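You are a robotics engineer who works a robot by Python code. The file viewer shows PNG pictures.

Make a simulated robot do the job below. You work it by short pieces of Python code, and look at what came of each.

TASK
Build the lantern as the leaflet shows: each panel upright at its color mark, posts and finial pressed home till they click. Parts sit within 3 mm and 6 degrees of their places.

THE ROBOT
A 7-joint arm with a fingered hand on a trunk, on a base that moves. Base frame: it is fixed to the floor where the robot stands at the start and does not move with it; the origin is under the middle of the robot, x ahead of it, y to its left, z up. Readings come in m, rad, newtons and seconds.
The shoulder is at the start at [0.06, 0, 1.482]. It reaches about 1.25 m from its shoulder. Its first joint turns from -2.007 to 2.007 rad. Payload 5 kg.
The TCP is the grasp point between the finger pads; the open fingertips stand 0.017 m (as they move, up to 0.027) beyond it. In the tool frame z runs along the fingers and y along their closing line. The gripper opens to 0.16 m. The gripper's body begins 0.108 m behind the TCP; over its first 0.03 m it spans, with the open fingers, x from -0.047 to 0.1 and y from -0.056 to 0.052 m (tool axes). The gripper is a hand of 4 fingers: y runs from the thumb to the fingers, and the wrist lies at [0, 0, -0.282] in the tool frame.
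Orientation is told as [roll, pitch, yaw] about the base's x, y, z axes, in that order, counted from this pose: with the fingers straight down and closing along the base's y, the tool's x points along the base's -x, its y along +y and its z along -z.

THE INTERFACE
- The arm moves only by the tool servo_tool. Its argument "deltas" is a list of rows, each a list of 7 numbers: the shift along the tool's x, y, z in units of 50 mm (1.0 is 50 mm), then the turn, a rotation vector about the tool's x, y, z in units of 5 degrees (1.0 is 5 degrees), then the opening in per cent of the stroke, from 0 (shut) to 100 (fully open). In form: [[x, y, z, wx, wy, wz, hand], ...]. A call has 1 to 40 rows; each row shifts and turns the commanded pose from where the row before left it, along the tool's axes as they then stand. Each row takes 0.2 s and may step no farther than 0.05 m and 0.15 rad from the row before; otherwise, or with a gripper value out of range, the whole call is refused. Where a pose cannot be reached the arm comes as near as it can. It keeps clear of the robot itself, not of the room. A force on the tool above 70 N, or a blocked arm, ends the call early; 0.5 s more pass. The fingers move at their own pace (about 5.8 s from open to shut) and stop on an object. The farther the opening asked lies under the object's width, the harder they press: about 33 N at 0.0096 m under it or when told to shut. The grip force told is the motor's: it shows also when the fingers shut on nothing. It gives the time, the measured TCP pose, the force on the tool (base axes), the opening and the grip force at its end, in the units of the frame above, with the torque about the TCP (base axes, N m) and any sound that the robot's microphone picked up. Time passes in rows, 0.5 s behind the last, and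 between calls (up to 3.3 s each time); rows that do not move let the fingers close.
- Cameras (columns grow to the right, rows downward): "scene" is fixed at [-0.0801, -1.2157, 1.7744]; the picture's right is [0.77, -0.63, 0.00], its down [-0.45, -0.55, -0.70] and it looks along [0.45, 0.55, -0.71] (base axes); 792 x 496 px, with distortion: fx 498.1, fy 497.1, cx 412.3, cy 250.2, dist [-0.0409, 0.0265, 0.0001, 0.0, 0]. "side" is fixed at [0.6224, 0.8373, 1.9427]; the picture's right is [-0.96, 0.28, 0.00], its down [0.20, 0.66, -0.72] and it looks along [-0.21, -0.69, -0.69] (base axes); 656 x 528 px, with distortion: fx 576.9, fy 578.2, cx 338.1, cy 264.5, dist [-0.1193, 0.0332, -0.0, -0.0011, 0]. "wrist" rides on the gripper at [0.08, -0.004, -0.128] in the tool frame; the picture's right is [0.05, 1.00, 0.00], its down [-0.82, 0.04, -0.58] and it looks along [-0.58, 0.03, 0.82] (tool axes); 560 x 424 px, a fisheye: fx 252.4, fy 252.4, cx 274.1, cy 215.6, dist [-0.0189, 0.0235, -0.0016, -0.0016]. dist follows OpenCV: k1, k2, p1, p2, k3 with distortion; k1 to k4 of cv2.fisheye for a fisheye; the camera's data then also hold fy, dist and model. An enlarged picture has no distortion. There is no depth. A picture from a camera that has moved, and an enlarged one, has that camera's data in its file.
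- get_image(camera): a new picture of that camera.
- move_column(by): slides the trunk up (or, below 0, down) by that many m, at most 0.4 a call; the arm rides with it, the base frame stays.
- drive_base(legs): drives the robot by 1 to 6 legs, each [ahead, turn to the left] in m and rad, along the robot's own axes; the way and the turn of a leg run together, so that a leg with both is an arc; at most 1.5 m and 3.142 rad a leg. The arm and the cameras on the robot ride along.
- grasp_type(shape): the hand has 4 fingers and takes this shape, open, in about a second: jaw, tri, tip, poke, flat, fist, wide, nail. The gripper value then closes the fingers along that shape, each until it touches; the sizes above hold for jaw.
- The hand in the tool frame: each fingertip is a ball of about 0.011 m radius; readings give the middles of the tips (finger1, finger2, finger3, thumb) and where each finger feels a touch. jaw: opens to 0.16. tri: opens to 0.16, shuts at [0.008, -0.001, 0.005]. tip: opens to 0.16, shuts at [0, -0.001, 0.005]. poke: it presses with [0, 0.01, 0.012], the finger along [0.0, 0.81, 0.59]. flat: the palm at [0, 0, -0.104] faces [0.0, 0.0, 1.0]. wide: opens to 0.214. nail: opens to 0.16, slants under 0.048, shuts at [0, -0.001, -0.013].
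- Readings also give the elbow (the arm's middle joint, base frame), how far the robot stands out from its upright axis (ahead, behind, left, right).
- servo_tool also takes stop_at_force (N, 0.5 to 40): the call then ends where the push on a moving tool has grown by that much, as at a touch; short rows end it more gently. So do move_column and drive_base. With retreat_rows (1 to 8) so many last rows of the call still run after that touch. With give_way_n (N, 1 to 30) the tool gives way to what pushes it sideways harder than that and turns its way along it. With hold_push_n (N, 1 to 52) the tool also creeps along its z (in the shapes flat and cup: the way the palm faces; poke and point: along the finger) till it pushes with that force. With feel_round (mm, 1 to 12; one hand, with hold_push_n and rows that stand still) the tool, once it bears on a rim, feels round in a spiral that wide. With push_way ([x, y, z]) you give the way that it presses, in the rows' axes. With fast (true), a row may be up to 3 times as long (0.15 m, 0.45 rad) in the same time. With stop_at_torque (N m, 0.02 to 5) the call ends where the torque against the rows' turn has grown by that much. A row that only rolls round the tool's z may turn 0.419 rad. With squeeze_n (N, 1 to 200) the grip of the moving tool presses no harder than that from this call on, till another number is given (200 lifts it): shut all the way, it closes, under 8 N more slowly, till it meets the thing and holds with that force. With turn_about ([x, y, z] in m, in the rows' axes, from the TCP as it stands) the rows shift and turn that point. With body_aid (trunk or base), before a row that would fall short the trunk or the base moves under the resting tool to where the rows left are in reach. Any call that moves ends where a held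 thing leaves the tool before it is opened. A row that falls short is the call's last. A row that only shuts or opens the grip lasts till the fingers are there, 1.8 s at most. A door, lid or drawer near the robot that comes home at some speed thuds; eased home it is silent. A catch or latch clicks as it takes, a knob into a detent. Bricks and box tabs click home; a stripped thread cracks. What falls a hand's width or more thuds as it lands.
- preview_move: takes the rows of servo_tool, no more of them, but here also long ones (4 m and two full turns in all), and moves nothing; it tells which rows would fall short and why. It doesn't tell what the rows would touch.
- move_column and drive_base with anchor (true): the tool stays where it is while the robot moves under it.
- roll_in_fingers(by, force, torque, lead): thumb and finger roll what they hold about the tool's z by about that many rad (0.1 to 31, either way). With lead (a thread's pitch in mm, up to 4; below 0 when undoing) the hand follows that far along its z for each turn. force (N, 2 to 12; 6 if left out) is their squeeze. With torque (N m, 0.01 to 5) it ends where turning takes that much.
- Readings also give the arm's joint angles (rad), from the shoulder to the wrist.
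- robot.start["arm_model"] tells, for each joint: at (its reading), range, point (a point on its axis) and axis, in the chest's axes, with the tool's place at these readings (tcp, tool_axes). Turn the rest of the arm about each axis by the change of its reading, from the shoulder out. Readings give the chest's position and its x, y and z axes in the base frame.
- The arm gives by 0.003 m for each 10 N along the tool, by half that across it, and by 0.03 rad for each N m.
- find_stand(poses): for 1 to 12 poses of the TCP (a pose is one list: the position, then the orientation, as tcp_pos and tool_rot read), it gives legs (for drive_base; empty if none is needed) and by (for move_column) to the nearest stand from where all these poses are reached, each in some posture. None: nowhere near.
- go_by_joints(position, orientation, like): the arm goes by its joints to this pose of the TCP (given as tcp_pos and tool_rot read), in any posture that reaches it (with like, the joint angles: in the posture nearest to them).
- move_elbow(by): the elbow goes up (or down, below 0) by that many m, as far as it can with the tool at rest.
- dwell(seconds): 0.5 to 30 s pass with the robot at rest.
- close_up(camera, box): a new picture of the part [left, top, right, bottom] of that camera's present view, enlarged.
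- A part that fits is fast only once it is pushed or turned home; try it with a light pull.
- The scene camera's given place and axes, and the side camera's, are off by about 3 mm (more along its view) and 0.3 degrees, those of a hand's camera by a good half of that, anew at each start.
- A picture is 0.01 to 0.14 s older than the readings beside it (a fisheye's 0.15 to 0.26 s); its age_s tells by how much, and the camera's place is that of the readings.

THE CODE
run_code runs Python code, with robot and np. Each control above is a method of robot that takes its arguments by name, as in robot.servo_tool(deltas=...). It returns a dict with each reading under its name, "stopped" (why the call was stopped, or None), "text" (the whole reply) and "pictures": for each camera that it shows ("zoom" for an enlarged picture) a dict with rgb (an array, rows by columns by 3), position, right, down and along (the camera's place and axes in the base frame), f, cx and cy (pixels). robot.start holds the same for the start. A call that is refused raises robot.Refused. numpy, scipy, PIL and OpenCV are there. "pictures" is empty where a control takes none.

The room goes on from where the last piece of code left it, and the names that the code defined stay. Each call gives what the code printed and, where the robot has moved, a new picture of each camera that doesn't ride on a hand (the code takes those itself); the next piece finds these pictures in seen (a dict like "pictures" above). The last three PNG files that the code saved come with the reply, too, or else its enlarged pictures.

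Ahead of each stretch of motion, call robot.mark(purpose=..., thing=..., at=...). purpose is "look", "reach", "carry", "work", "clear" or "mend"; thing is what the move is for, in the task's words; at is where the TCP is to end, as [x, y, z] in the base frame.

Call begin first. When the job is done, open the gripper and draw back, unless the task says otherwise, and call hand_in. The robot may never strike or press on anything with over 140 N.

Request:
begin()

```text
The code runs in /workdir/runs/start0.
time_s: 0.0
tcp_pos: [0.1105, -0.5503, 1.0953]
tool_rot: [0.0, 0.0, 0.0]
contact_force: [0.2, 0.3, -1.2]
wrist_torque: [0.0, -0.02, 0.0]
grip_width: 0.1598
grasp_force: 0.1
shape: jaw
fingertips: [[0.0298, 0.0895, 0.007], [0.0001, 0.0905, 0.0066], [-0.0297, 0.0905, 0.0065], [0.0002, -0.0926, 0.0037]]
joint angles: [1.244, 0.801, -0.279, 2.079, 0.628, 0.344, 2.672]
elbow: [0.1714, -0.3713, 1.7973]
trunk travel left (down, up): [-0.837, 0.153]
robot x, y, heading: [0.0013, -0.0015, 0.0]
stands out: [0.31, 0.31, 0.35, 0.658]
chest position: [-0.0004, -0.0002, 1.4827]
chest axes: [[1.0, 0.0, 0.0], [0.0, 1.0, 0.0002], [0.0, -0.0002, 1.0]]
at 0 s; pictures: scene, side
```

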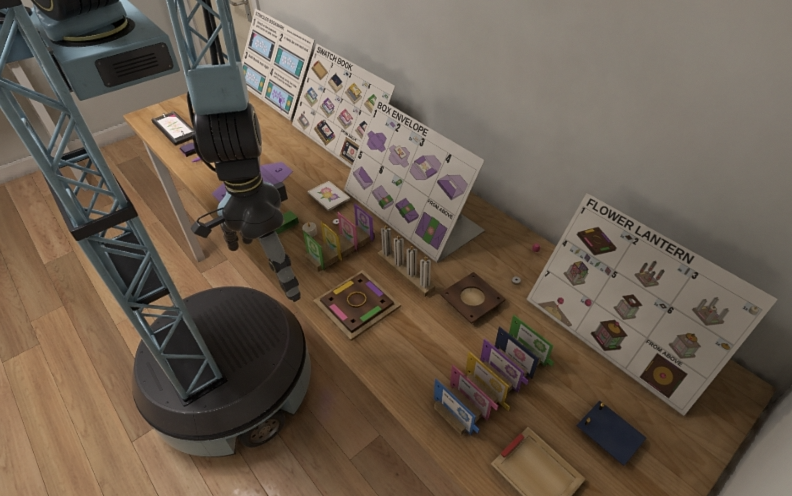

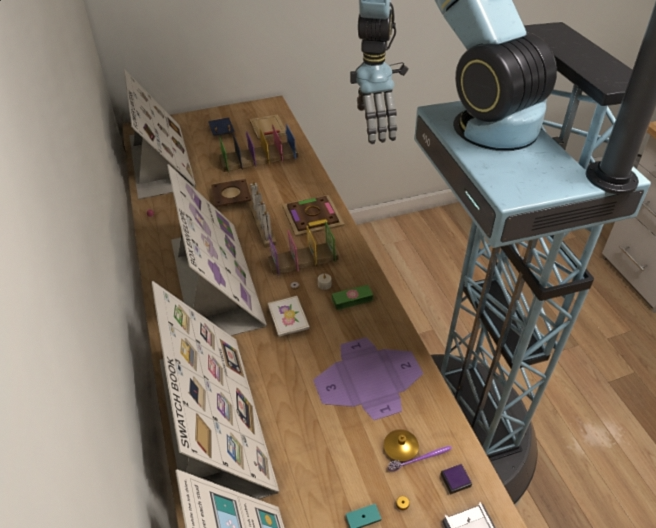

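```python
from PIL import Image
import json
def zoom(cam, box, name=None):
    r=robot.close_up(camera=cam, box=box)
    p=r['pictures']['zoom']
    if name: Image.fromarray(p['rgb']).save(name)
    return p
print(robot.start.keys())
print({k:v for k,v in robot.start.items() if k not in ('pictures','text')})
for c,p in robot.start['pictures'].items(): print(c,{k:v for k,v in p.items() if k!='rgb'})
z1=zoom('scene',[520,185,785,420],'z1.png')
print({k:v for k,v in z1.items() if k!='rgb'}, z1['rgb'].shape)
z2=zoom('scene',[285,190,545,350],'z2.png')
z3=zoom('side',[190,160,390,320],'z3.png')
```

```text
dict_keys(['stopped', 'text', 'time_s', 'tcp_pos', 'tool_rot', 'contact_force', 'wrist_torque', 'grip_width', 'grasp_force', 'shape', 'fingertips', 'joint angles', 'elbow', 'trunk travel left (down, up)', 'robot x, y, heading', 'stands out', 'chest position', 'chest axes', 'pictures', 'arm_model'])
{'stopped': None, 'time_s': 0.0, 'tcp_pos': [0.1105, -0.5503, 1.0953], 'tool_rot': [0.0, 0.0, 0.0], 'contact_force': [0.2, 0.3, -1.2], 'wrist_torque': [0.0, -0.02, 0.0], 'grip_width': 0.1598, 'grasp_force': 0.1, 'shape': 'jaw', 'fingertips': [[0.0298, 0.0895, 0.007], [0.0001, 0.0905, 0.0066], [-0.0297, 0.0905, 0.0065], [0.0002, -0.0926, 0.0037]], 'joint angles': [1.244, 0.801, -0.279, 2.079, 0.628, 0.344, 2.672], 'elbow': [0.1714, -0.3713, 1.7973], 'trunk travel left (down, up)': [-0.837, 0.153], 'robot x, y, heading': [0.0013, -0.0015, 0.0], 'stands out': [0.31, 0.31, 0.35, 0.658], 'chest position': [-0.0004, -0.0002, 1.4827], 'chest axes': [[1.0, 0.0, 0.0], [0.0, 1.0, 0.0002], [0.0, -0.0002, 1.0]], 'arm_model': {'at': [1.24442, 0.80111, -0.27943, 2.07816, 0.62814, 0.344, 2.6714], 'range': [[-1.95477, 1.95477], [-0.31416, 2.70526], [-2.56563, 2.56563], [0.03491, 2.56563], [-2.86234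, 2.86234], [-2.00713, 2.00713], [-3.00197, 3.00197]], 'point': [[0.06, 0.0003, -0.0999], [0.06, 0.0003, 0.0001], [0.0945, -0.1016, 0.1043], [0.1729, -0.3704, 0.3178], [0.158, -0.4556, 0.1907], [0.1102, -0.5499, -0.1042], [0.1102, -0.5499, -0.1742]], 'axis': [[0.0, -0.0002, -1.0], [0.9472, 0.3206, 0.0], [0.2302, -0.68, 0.6961], [0.972, 0.1262, -0.1981], [-0.1528, -0.3009, -0.9414], [0.8913, -0.4533, 0.0002], [0.0001, -0.0002, -1.0]], 'slides': [False, False, False, False, False, False, False], 'tcp': [0.1102, -0.5499, -0.3859], 'tool_axes': [[-1.0, 0.0003, -0.0001], [0.0003, 1.0, -0.0002], [0.0001, -0.0002, -1.0]]}}
scene {'position': array([-0.0801, -1.2157,  1.7744]), 'right': array([ 0.7737, -0.6336,  0.    ]), 'down': array([-0.4497, -0.5491, -0.7044]), 'along': array([ 0.4463,  0.545 , -0.7098]), 'f': 498.1, 'cx': 412.3, 'cy': 250.2, 'fy': 497.1, 'dist': array([-0.0409,  0.0265,  0.0001,  0.    ,  0.    ]), 'model': 'radial', 'age_s': 0.103}
wrist {'position': array([ 0.0298, -0.555 ,  1.2254]), 'right': array([-5.080e-02,  9.987e-01,  8.000e-04]), 'down': array([0.8151, 0.041 , 0.5779]), 'along': array([ 0.5771,  0.03  , -0.8161]), 'f': 252.4, 'cx': 274.1, 'cy': 215.6, 'fy': 252.4, 'dist': array([-0.0189,  0.0235, -0.0016, -0.0016]), 'model': 'fisheye', 'age_s': 0.191}
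side {'position': array([0.6224, 0.8373, 1.9427]), 'right': array([-0.9587,  0.2845,  0.    ]), 'down': array([ 0.1972,  0.6644, -0.7209]), 'along': array([-0.2051, -0.6911, -0.693 ]), 'f': 576.9, 'cx': 338.1, 'cy': 264.5, 'fy': 578.2, 'dist': array([-0.1193,  0.0332, -0.    , -0.0011,  0.    ]), 'model': 'radial', 'age_s': 0.122}
{'position': array([-0.0801, -1.2157,  1.7744]), 'right': array([ 0.7737, -0.6336,  0.    ]), 'down': array([-0.4497, -0.5491, -0.7044]), 'along': array([ 0.4463,  0.545 , -0.7098]), 'f': 1037.3, 'cx': -85.0, 'cy': 138.2, 'age_s': 0.103} (498, 792, 3)
at 0 s; pictures: z1.png, z2.png, z3.png
```

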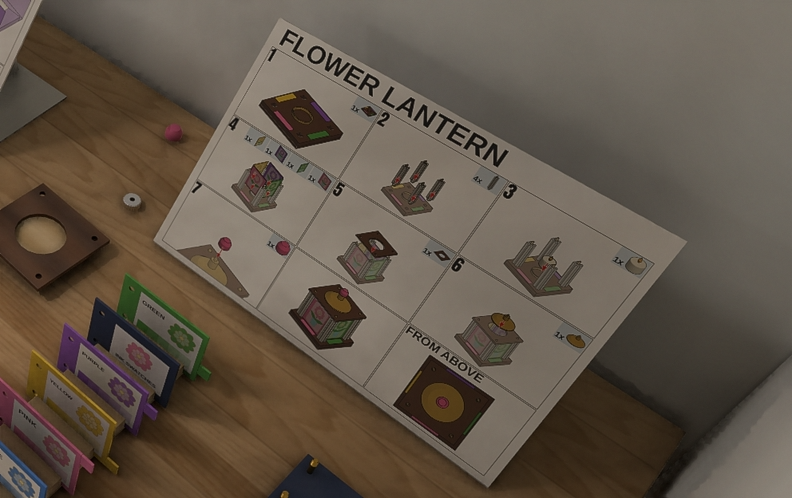

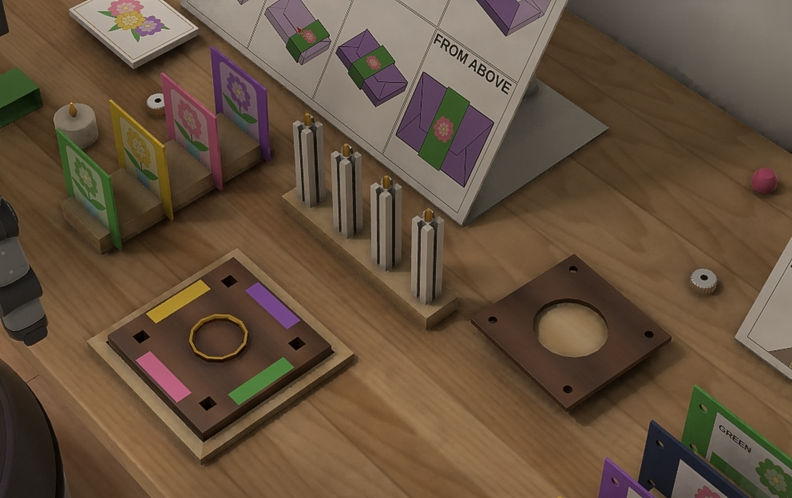

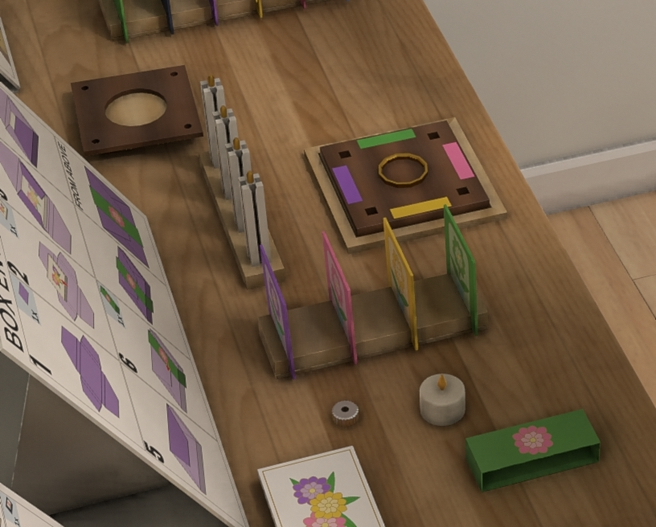

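```python
a=zoom('scene',[565,210,645,262],'z1.png')
b=zoom('scene',[620,240,710,296],'z2.png')
c=zoom('scene',[680,278,770,334],'z3.png')
```

```text
at 0 s; pictures: z1.png, z2.png, z3.png
```

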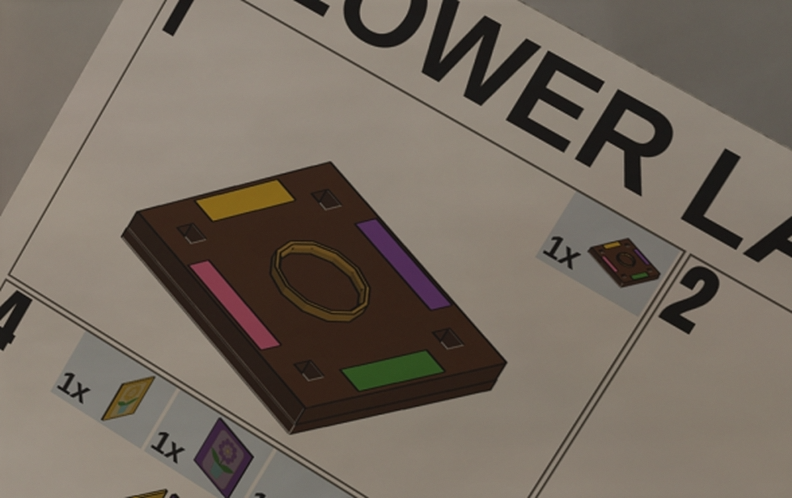

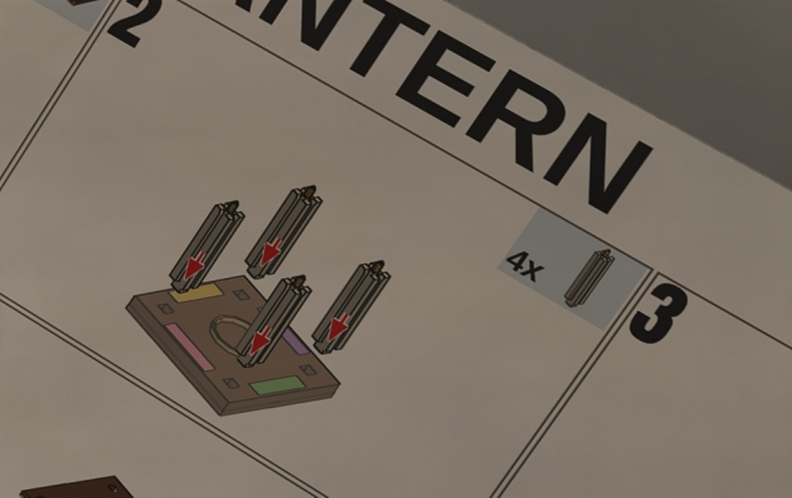

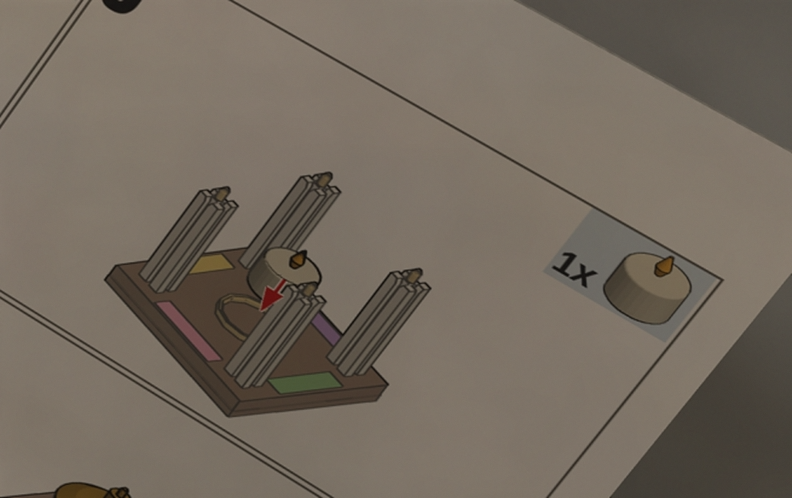

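```python
a=zoom('scene',[545,238,625,292],'z1.png')
b=zoom('scene',[595,275,685,331],'z2.png')
c=zoom('scene',[655,315,745,371],'z3.png')
```

```text
at 0 s; pictures: z1.png, z2.png, z3.png
```

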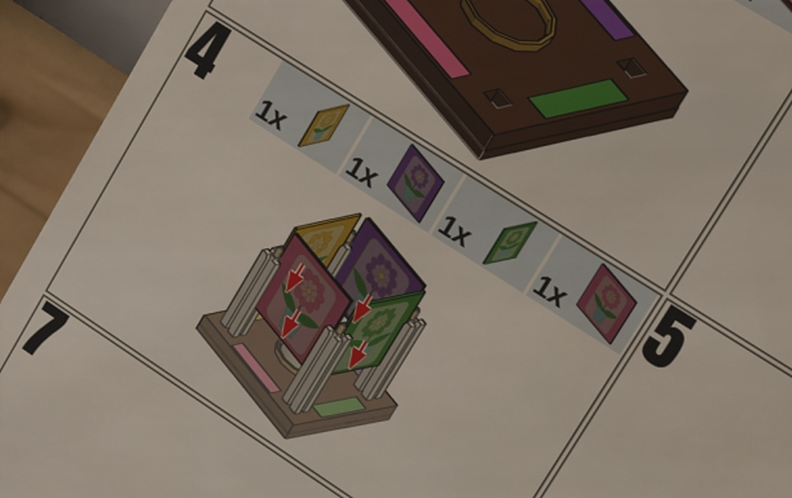

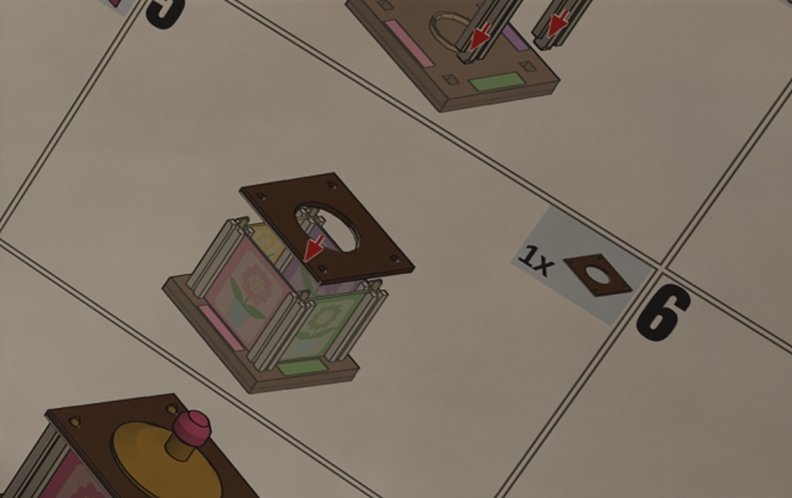

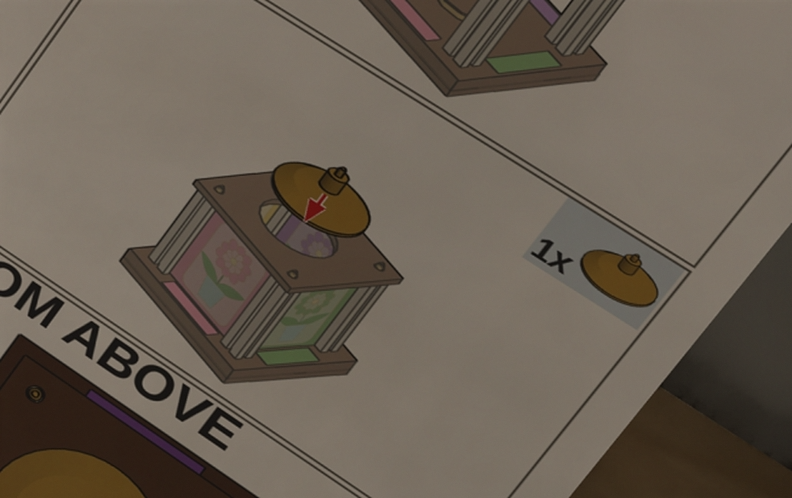

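```python
a=zoom('scene',[525,278,605,332],'z1.png')
b=zoom('scene',[568,308,648,358],'z2.png')
c=zoom('scene',[620,345,710,401],'z3.png')
```

```text
at 0 s; pictures: z1.png, z2.png, z3.png
```

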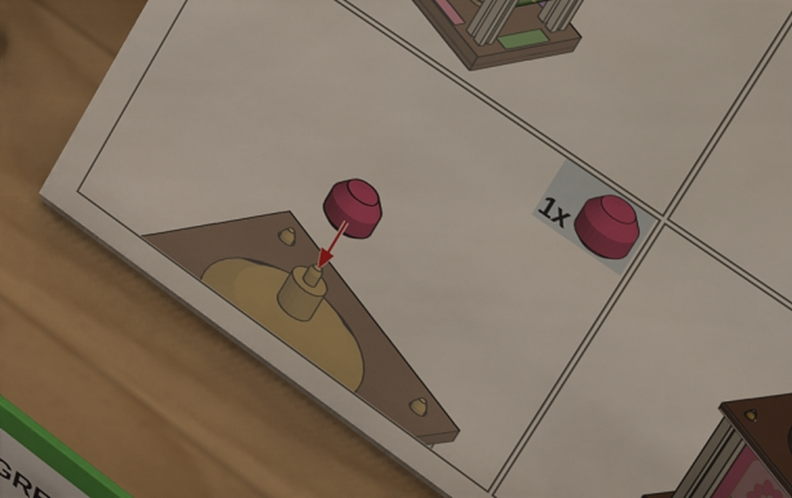

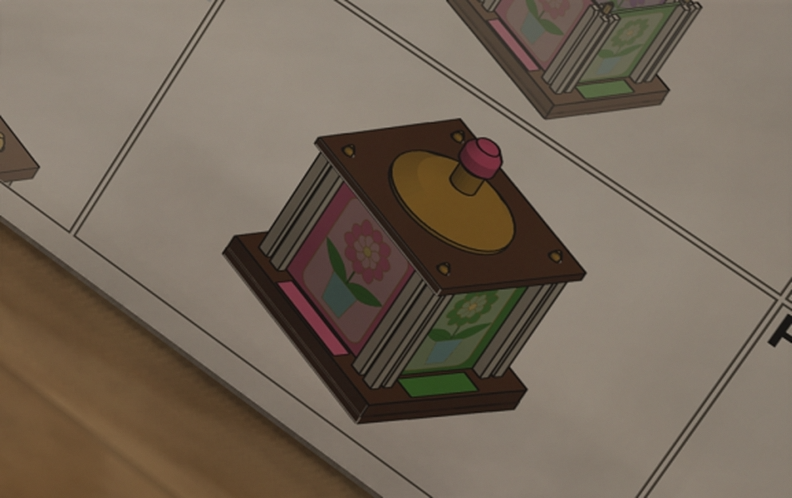

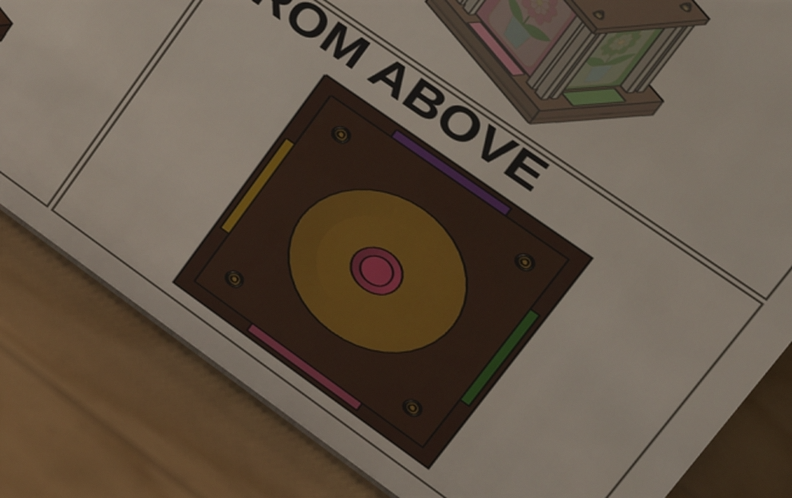

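```python
Z={}
Z['s_base']=zoom('scene',[305,265,415,345],'z1.png')
Z['s_posts']=zoom('scene',[365,220,455,300],'z2.png')
Z['s_pan']=zoom('scene',[290,200,390,278],'z3.png')
```

```text
at 0 s; pictures: z1.png, z2.png, z3.png
```

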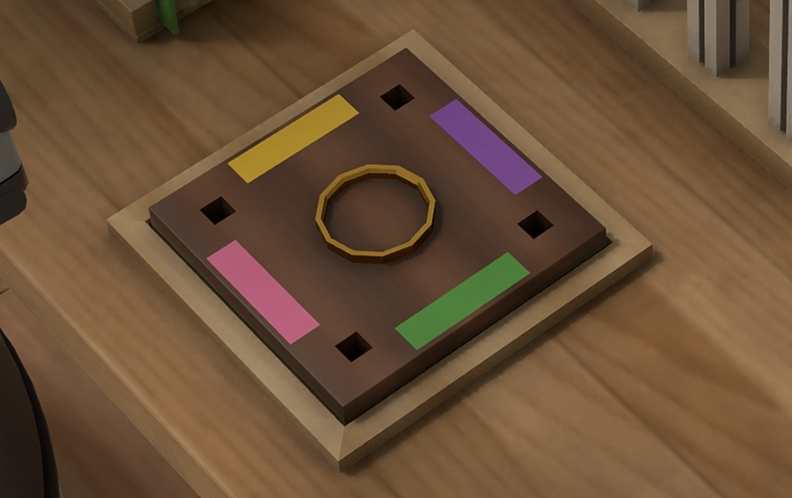

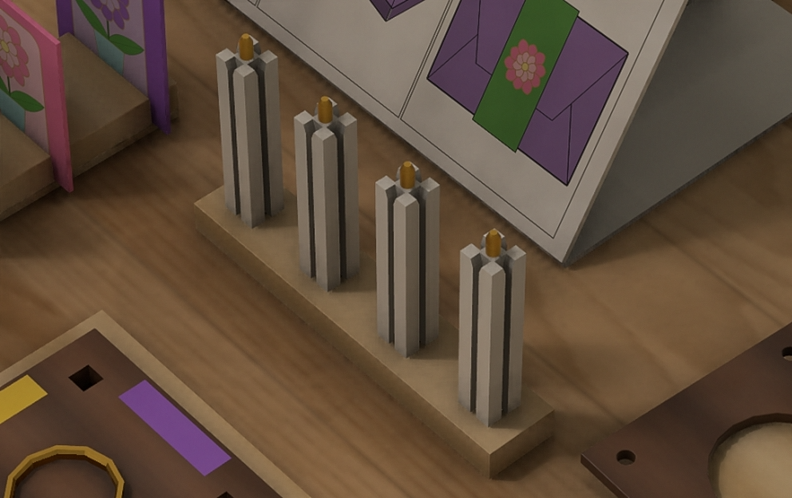

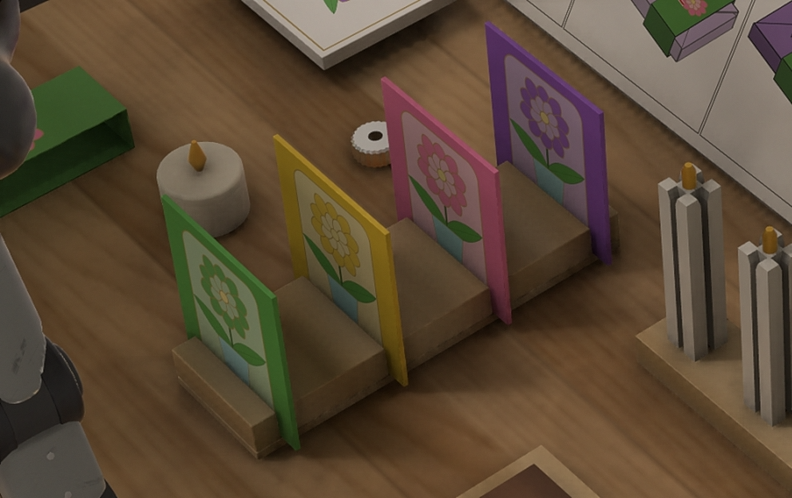

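```python
Z['d_base']=zoom('side',[275,185,350,245],'z1.png')
Z['d_posts']=zoom('side',[220,175,305,250],'z2.png')
Z['d_pan']=zoom('side',[258,215,348,297],'z3.png')
```

```text
at 0 s; pictures: z1.png, z2.png, z3.png
```

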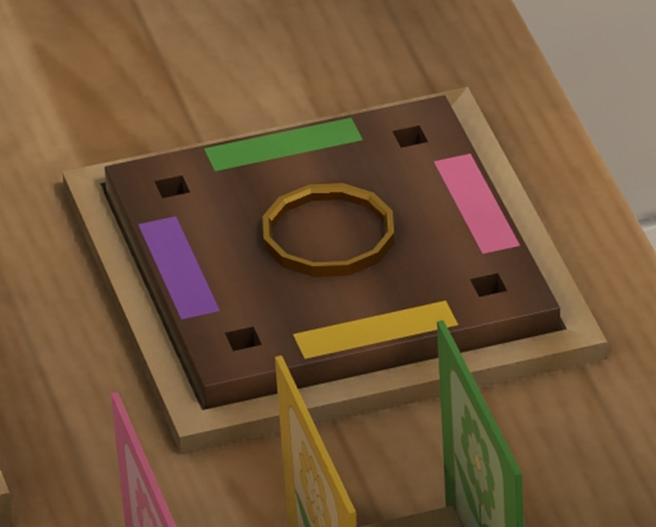

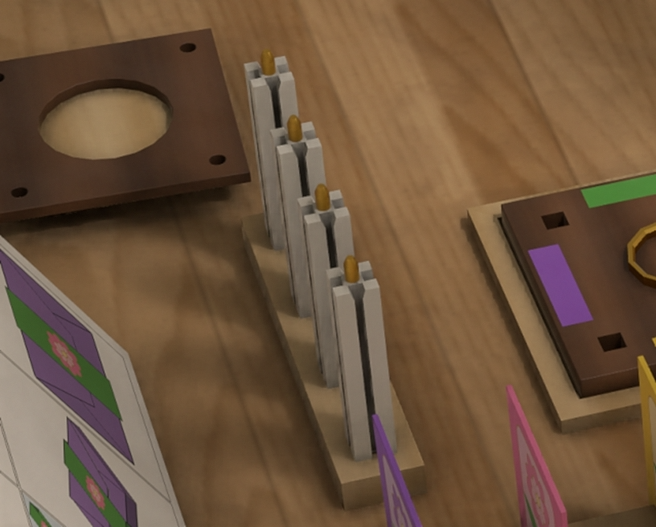

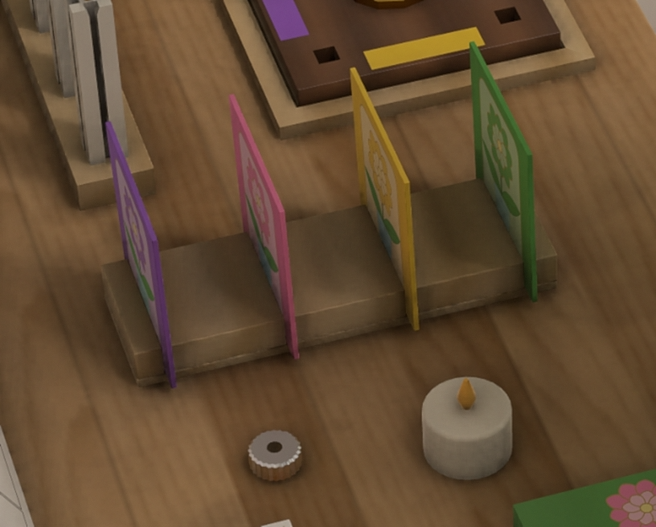

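```python
Z['s_roof']=zoom('scene',[432,262,522,332],'z1.png')
Z['d_roof']=zoom('side',[202,170,262,218],'z2.png')
Z['d_cap']=zoom('side',[365,415,445,480],'z3.png')
```

```text
at 0 s; pictures: z1.png, z2.png, z3.png
```

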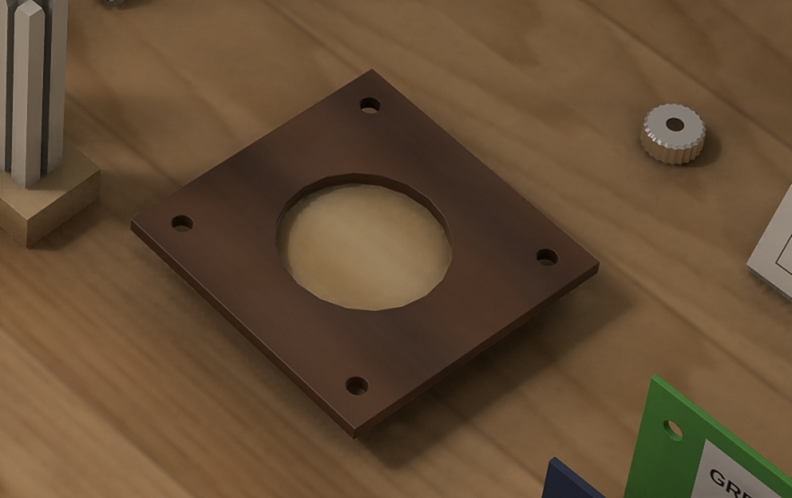

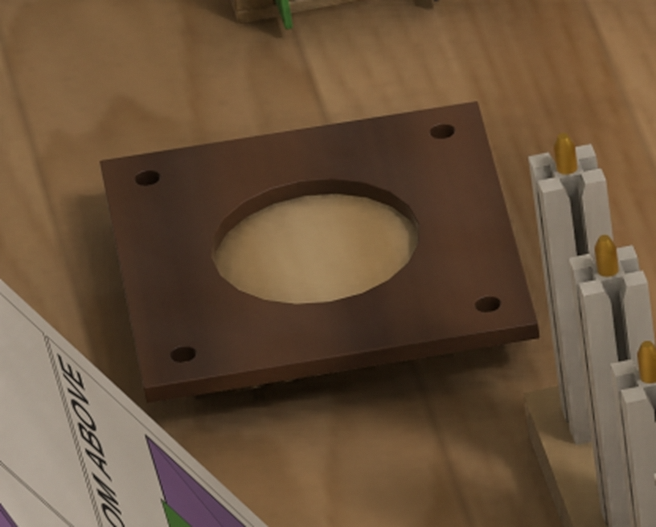

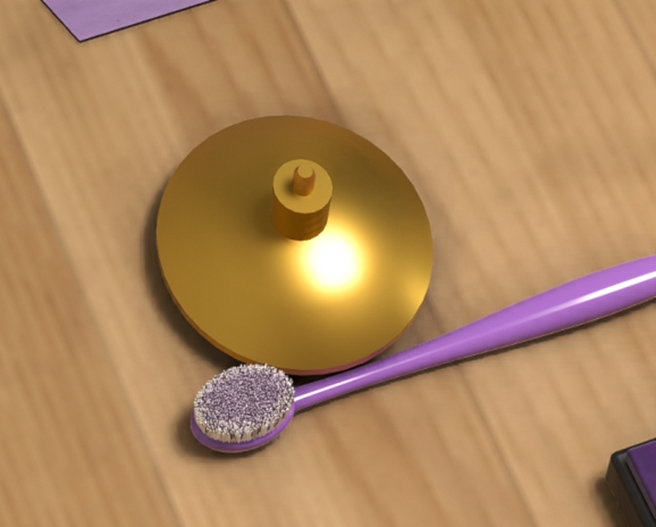

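```python
Z['s_fin']=zoom('scene',[505,228,565,268],'z1.png')
Z['d_fin']=zoom('side',[126,193,176,233],'z2.png')
Z['s_cap']=zoom('scene',[150,100,300,200],'z3.png')
```

```text
at 0 s; pictures: z1.png, z2.png, z3.png
```

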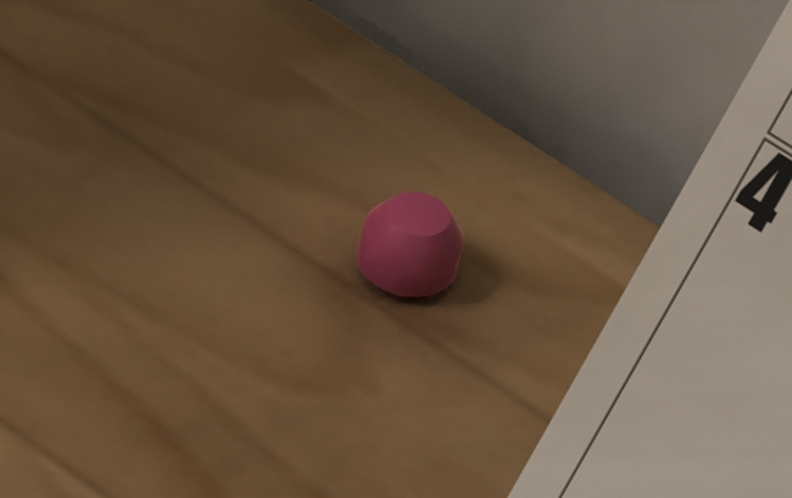

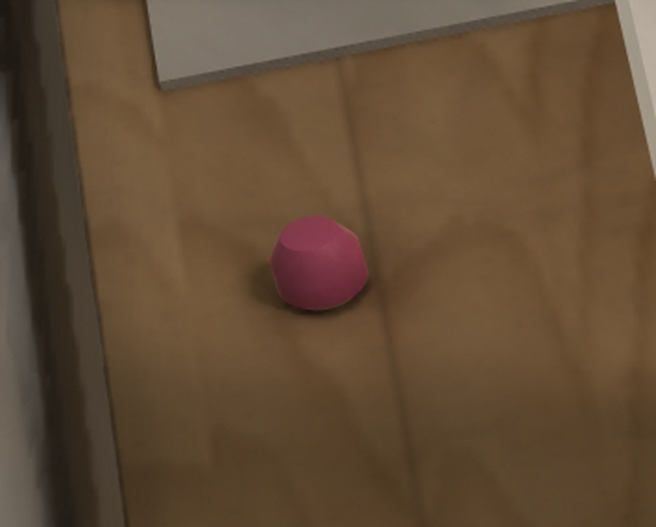

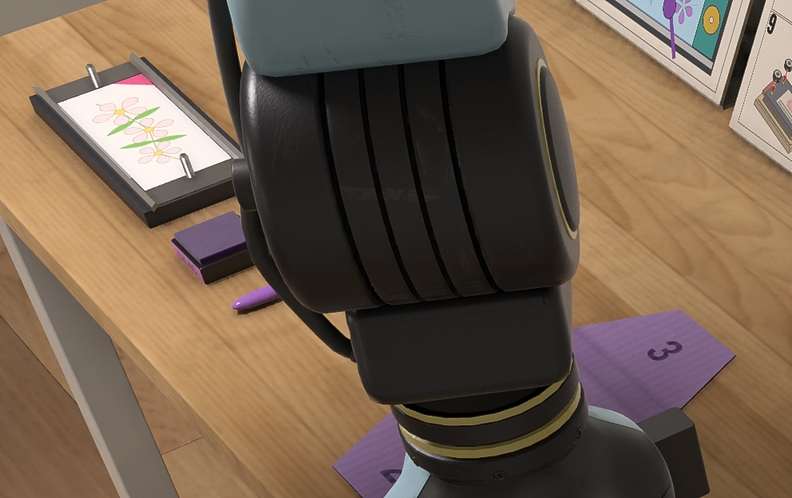

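```python
import cv2
from scipy.spatial.transform import Rotation as Rot
np.set_printoptions(precision=4, suppress=True, linewidth=150)
def ray(p,uv):
    u,v=uv
    fx=p['f']; fy=p.get('fy',fx)
    if 'dist' in p and p.get('dist') is not None:
        K=np.array([[fx,0,p['cx']],[0,fy,p['cy']],[0,0,1.]])
        pt=np.array([[[u,v]]],float)
        if p.get('model')=='fisheye': n=cv2.fisheye.undistortPoints(pt,K,np.array(p['dist'],float))[0,0]
        else: n=cv2.undistortPoints(pt,K,np.array(p['dist'],float))[0,0]
    else: n=np.array([(u-p['cx'])/fx,(v-p['cy'])/fy])
    d=np.array(p['along'])+n[0]*np.array(p['right'])+n[1]*np.array(p['down'])
    return np.array(p['position'],float), d/np.linalg.norm(d)
def proj(p,X):
    X=np.atleast_2d(np.array(X,float))-np.array(p['position'])
    c=np.stack([X@p['right'],X@p['down'],X@p['along']],1)
    fx=p['f']; fy=p.get('fy',fx)
    if 'dist' in p and p.get('dist') is not None:
        K=np.array([[fx,0,p['cx']],[0,fy,p['cy']],[0,0,1.]])
        if p.get('model')=='fisheye': o=cv2.fisheye.projectPoints(c[None],np.zeros(3),np.zeros(3),K,np.array(p['dist'],float))[0][0]
        else: o=cv2.projectPoints(c,np.zeros(3),np.zeros(3),K,np.array(p['dist'],float))[0][:,0]
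        return o
    return np.stack([p['cx']+fx*c[:,0]/c[:,2],p['cy']+fy*c[:,1]/c[:,2]],1)
def tri(*obs):
    A=np.zeros((3,3));b=np.zeros(3);rs=[]
    for p,uv in obs:
        o,d=ray(p,uv); M=np.eye(3)-np.outer(d,d);A+=M;b+=M@o;rs.append((o,M))
    X=np.linalg.solve(A,b)
    return X, np.array([M@(X-o) for o,M in rs])
def onz(p,uv,z):
    o,d=ray(p,uv); return o+d*(z-o[2])/d[2]
def T(name,*obs):
    X,r=tri(*obs); print(name,X,'res mm',(r[0]*1000).round(1)); return X
for k,p in Z.items(): print(k,p['f'],p['cx'],p['cy'])
sb,db=Z['s_base'],Z['d_base']
H0={}
H0['yp']=T('hole yellow-purple',(sb,(397,97)),(db,(243.5,338.5)))
H0['pg']=T('hole purple-green',(sb,(535.5,224.5)),(db,(172.5,186.5)))
H0['gk']=T('hole green-pink',(sb,(353.5,346)),(db,(410,136)))
H0['ky']=T('hole pink-yellow',(sb,(218,210)),(db,(489,284.5)))
T('c yp',(sb,(406,48)),(db,(204,386)))
T('c pg',(sb,(606,231)),(db,(105,166)))
T('c gk',(sb,(343,407)),(db,(445,96)))
T('c ky',(sb,(149,207)),(db,(560,308)))
T('tray yp',(sb,(413,30)),(db,(179,438)))
T('tray pg',(sb,(653,245)),(db,(62,172)))
T('tray gk',(sb,(339,462)),(db,(467,87)))
T('tray ky',(sb,(107,219)),(db,(608,342)))
sp,dp=Z['s_posts'],Z['d_posts']
for i,(a,b) in enumerate([((246,35),(351,257)),((325,97),(322,185)),((407.5,162),(294,117)),((493.5,230),(267,51))]):
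    T('post tip %d'%i,(sp,a),(dp,b))
T('rack corner -x,+y',(sp,(194,205)),(dp,(424,465)))
T('rack corner +x,-y',(sp,(554,411)),(dp,(241,217)))
s,d=Z['s_pan'],Z['d_pan']
for n,a,b,a2,b2,a3,b3 in [('green',(164,196),(530,153),(274,293),(473,43),None,None),('yellow',(277,136),(406,180),(388,231),(354,68),None,None),('pink',(384,78),(282,208),(497,170),(233,96),None,None),('purple',(488,23),(155,237),(601,112),(109,122),None,None)]:
    T(n+' +y top',(s,a),(d,b)); T(n+' -y top',(s,a2),(d,b2))
T('candle tip',(s,(195,140)),(d,(466,377)))
T('nut',(s,(375,136)),(d,(274.5,447.5)))
s,d=Z['s_roof'],Z['d_roof']
T('roof hole +x+y',(s,(370,104.5)),(d,(183,354)))
T('roof hole +x-y',(s,(547,257)),(d,(147.5,177.5)))
T('roof hole -x-y',(s,(357,385)),(d,(442,131.5)))
T('roof hole -x+y',(s,(182,222.5)),(d,(487.5,304)))
T('roof c +x+y',(s,(372,69)),(d,(145,388)))
T('roof c +x-y',(s,(599,263)),(d,(101,161)))
T('roof c -x-y',(s,(354,429)),(d,(477,102)))
T('roof c -x+y',(s,(131,219)),(d,(538,324)))
T('finial top',(Z['s_fin'],(419,214)),(Z['d_fin'],(310,233)))
```

```text
s_base 3083.6 720.7 -92.1
s_posts 3093.4 410.4 188.1
s_pan 3167.1 856.9 320.5
d_base 5026.6 551.6 695.1
d_posts 4026.8 858.7 628.1
d_pan 3711.1 554.2 318.3
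s_roof 3526.2 -63.3 -83.6
d_roof 6201.6 1475.7 1025.1
d_cap 4463.9 -200.1 -1172.1
s_fin 6167.2 -1128.1 276.3
d_fin 7259.7 2713.6 919.6
s_cap 2436.0 1320.3 744.7
hole yellow-purple [ 0.3445 -0.484   0.8215] res mm [-2.3  0.8 -0.4]
hole purple-green [ 0.3483 -0.5737  0.8218] res mm [-2.2  0.8 -0.4]
hole green-pink [ 0.2588 -0.5773  0.8222] res mm [-2.3  0.8 -0.3]
hole pink-yellow [ 0.255  -0.4878  0.8217] res mm [-2.6  0.9 -0.2]
c yp [ 0.3635 -0.4637  0.821 ] res mm [-2.1  0.8 -0.4]
c pg [ 0.3685 -0.5934  0.8208] res mm [-1.9  0.7 -0.5]
c gk [ 0.2399 -0.5977  0.8215] res mm [-2.3  0.8 -0.3]
c ky [ 0.2347 -0.4687  0.8213] res mm [-2.7  0.9 -0.2]
tray yp [ 0.376  -0.45    0.8118] res mm [-2.1  0.8 -0.4]
tray pg [ 0.3824 -0.6053  0.8124] res mm [-2.   0.7 -0.5]
tray gk [ 0.2276 -0.6117  0.8128] res mm [-2.3  0.8 -0.2]
tray ky [ 0.2211 -0.4563  0.8125] res mm [-2.9  1.  -0.1]
post tip 0 [ 0.4576 -0.4495  0.9211] res mm [-2.3  0.8 -0.7]
post tip 1 [ 0.4597 -0.4992  0.9215] res mm [-2.2  0.8 -0.7]
post tip 2 [ 0.4619 -0.5487  0.9215] res mm [-2.1  0.8 -0.7]
post tip 3 [ 0.464  -0.5984  0.9216] res mm [-1.9  0.7 -0.7]
rack corner -x,+y [ 0.439  -0.4309  0.8196] res mm [-2.1  0.8 -0.5]
rack corner +x,-y [ 0.4823 -0.6183  0.8203] res mm [-1.6  0.6 -0.6]
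green +y top [ 0.2964 -0.3075  0.8967] res mm [-2.7  0.9 -0.2]
green -y top [ 0.3004 -0.3844  0.8974] res mm [-3.   1.1 -0.3]
yellow +y top [ 0.3514 -0.3057  0.8968] res mm [-2.5  0.9 -0.3]
yellow -y top [ 0.3547 -0.3832  0.8972] res mm [-2.9  1.  -0.5]
pink +y top [ 0.4058 -0.3034  0.897 ] res mm [-2.4  0.9 -0.4]
pink -y top [ 0.4095 -0.3806  0.8967] res mm [-2.9  1.  -0.6]
purple +y top [ 0.4605 -0.3013  0.8968] res mm [-2.3  0.9 -0.6]
purple -y top [ 0.4641 -0.3789  0.8967] res mm [-2.3  0.9 -0.6]
candle tip [ 0.3465 -0.2333  0.8469] res mm [-3.   1.  -0.3]
nut [ 0.4268 -0.2479  0.8137] res mm [-2.5  0.9 -0.4]
roof hole +x+y [ 0.5755 -0.6591  0.8246] res mm [-1.5  0.6 -0.7]
roof hole +x-y [ 0.5734 -0.7489  0.8249] res mm [-1.3  0.5 -0.6]
roof hole -x-y [ 0.4839 -0.7469  0.825 ] res mm [-1.4  0.5 -0.6]
roof hole -x+y [ 0.4858 -0.6572  0.8249] res mm [-1.6  0.6 -0.6]
roof c +x+y [ 0.5884 -0.6469  0.8241] res mm [-1.5  0.6 -0.7]
roof c +x-y [ 0.5857 -0.7619  0.8245] res mm [-1.2  0.5 -0.6]
roof c -x-y [ 0.4708 -0.7592  0.8248] res mm [-1.3  0.5 -0.5]
roof c -x+y [ 0.4733 -0.6443  0.8242] res mm [-1.8  0.7 -0.6]
finial top [ 0.7917 -0.6851  0.8224] res mm [-1.2  0.5 -0.9]
at 0 s; pictures: none, as the robot has not moved
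```

```python
w=robot.get_image(camera='wrist')['pictures']['wrist']; W0=w
Image.fromarray(w['rgb']).resize((1120,848),Image.LANCZOS).save('z1.png')
Z['s_hand0']=zoom('scene',[180,170,330,310],'z2.png')
Z['d_hand0']=zoom('side',[330,50,430,150],'z3.png')
```

```text
at 0 s; pictures: z1.png, z2.png, z3.png
```

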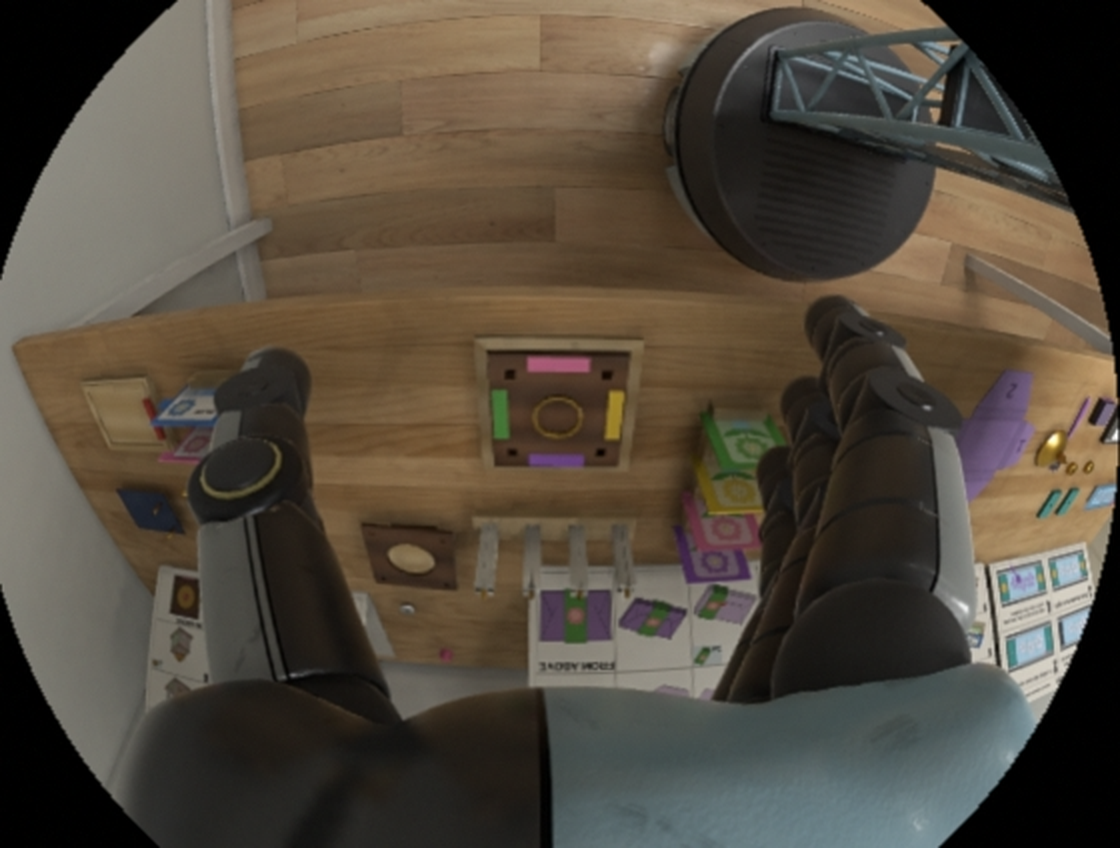

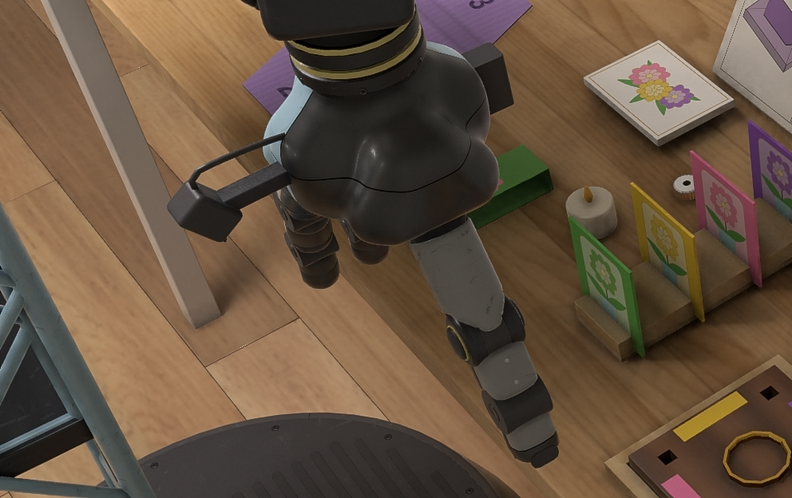

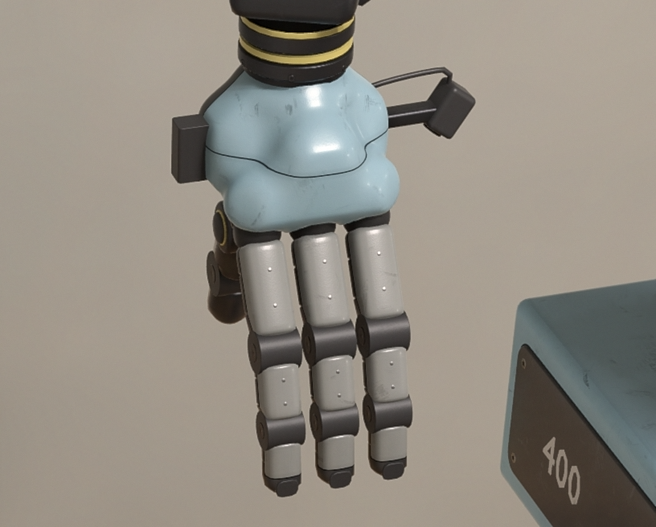

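```python
def zoom2(cam,box,name,scale=2):
    p=zoom(cam,box)
    im=Image.fromarray(p['rgb']); im=im.resize((im.width*scale,im.height*scale),Image.BICUBIC); 
    if name: im.save(name)
    q=dict(p); q['rgb']=np.array(im); q['f']=p['f']*scale; q['cx']=(p['cx']+.5)*scale-.5; q['cy']=(p['cy']+.5)*scale-.5
    return q
Z['w_base']=zoom2('wrist',[230,162,330,242],'z1.png')
Z['w_posts']=zoom2('wrist',[170,240,330,340],'z2.png')
Z['w_pan']=zoom2('wrist',[320,195,420,300],'z3.png')
for k in ['w_base','w_posts','w_pan']: print({a:b for a,b in Z[k].items() if a!='rgb'})
```

```text
{'position': array([ 0.0298, -0.555 ,  1.2254]), 'right': array([-0.0508,  0.9987,  0.0008]), 'down': array([0.8151, 0.041 , 0.5779]), 'along': array([ 0.5771,  0.03  , -0.8161]), 'f': 2741.8, 'cx': 491.7, 'cy': 714.9, 'age_s': 0.191}
{'position': array([ 0.0298, -0.555 ,  1.2254]), 'right': array([-0.0508,  0.9987,  0.0008]), 'down': array([0.8151, 0.041 , 0.5779]), 'along': array([ 0.5771,  0.03  , -0.8161]), 'f': 1533.8, 'cx': 741.1, 'cy': 42.9, 'age_s': 0.191}
{'position': array([ 0.0298, -0.555 ,  1.2254]), 'right': array([-0.0508,  0.9987,  0.0008]), 'down': array([0.8151, 0.041 , 0.5779]), 'along': array([ 0.5771,  0.03  , -0.8161]), 'f': 2231.4, 'cx': -411.1, 'cy': 221.3, 'age_s': 0.191}
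at 0 s; pictures: z1.png, z2.png, z3.png
```

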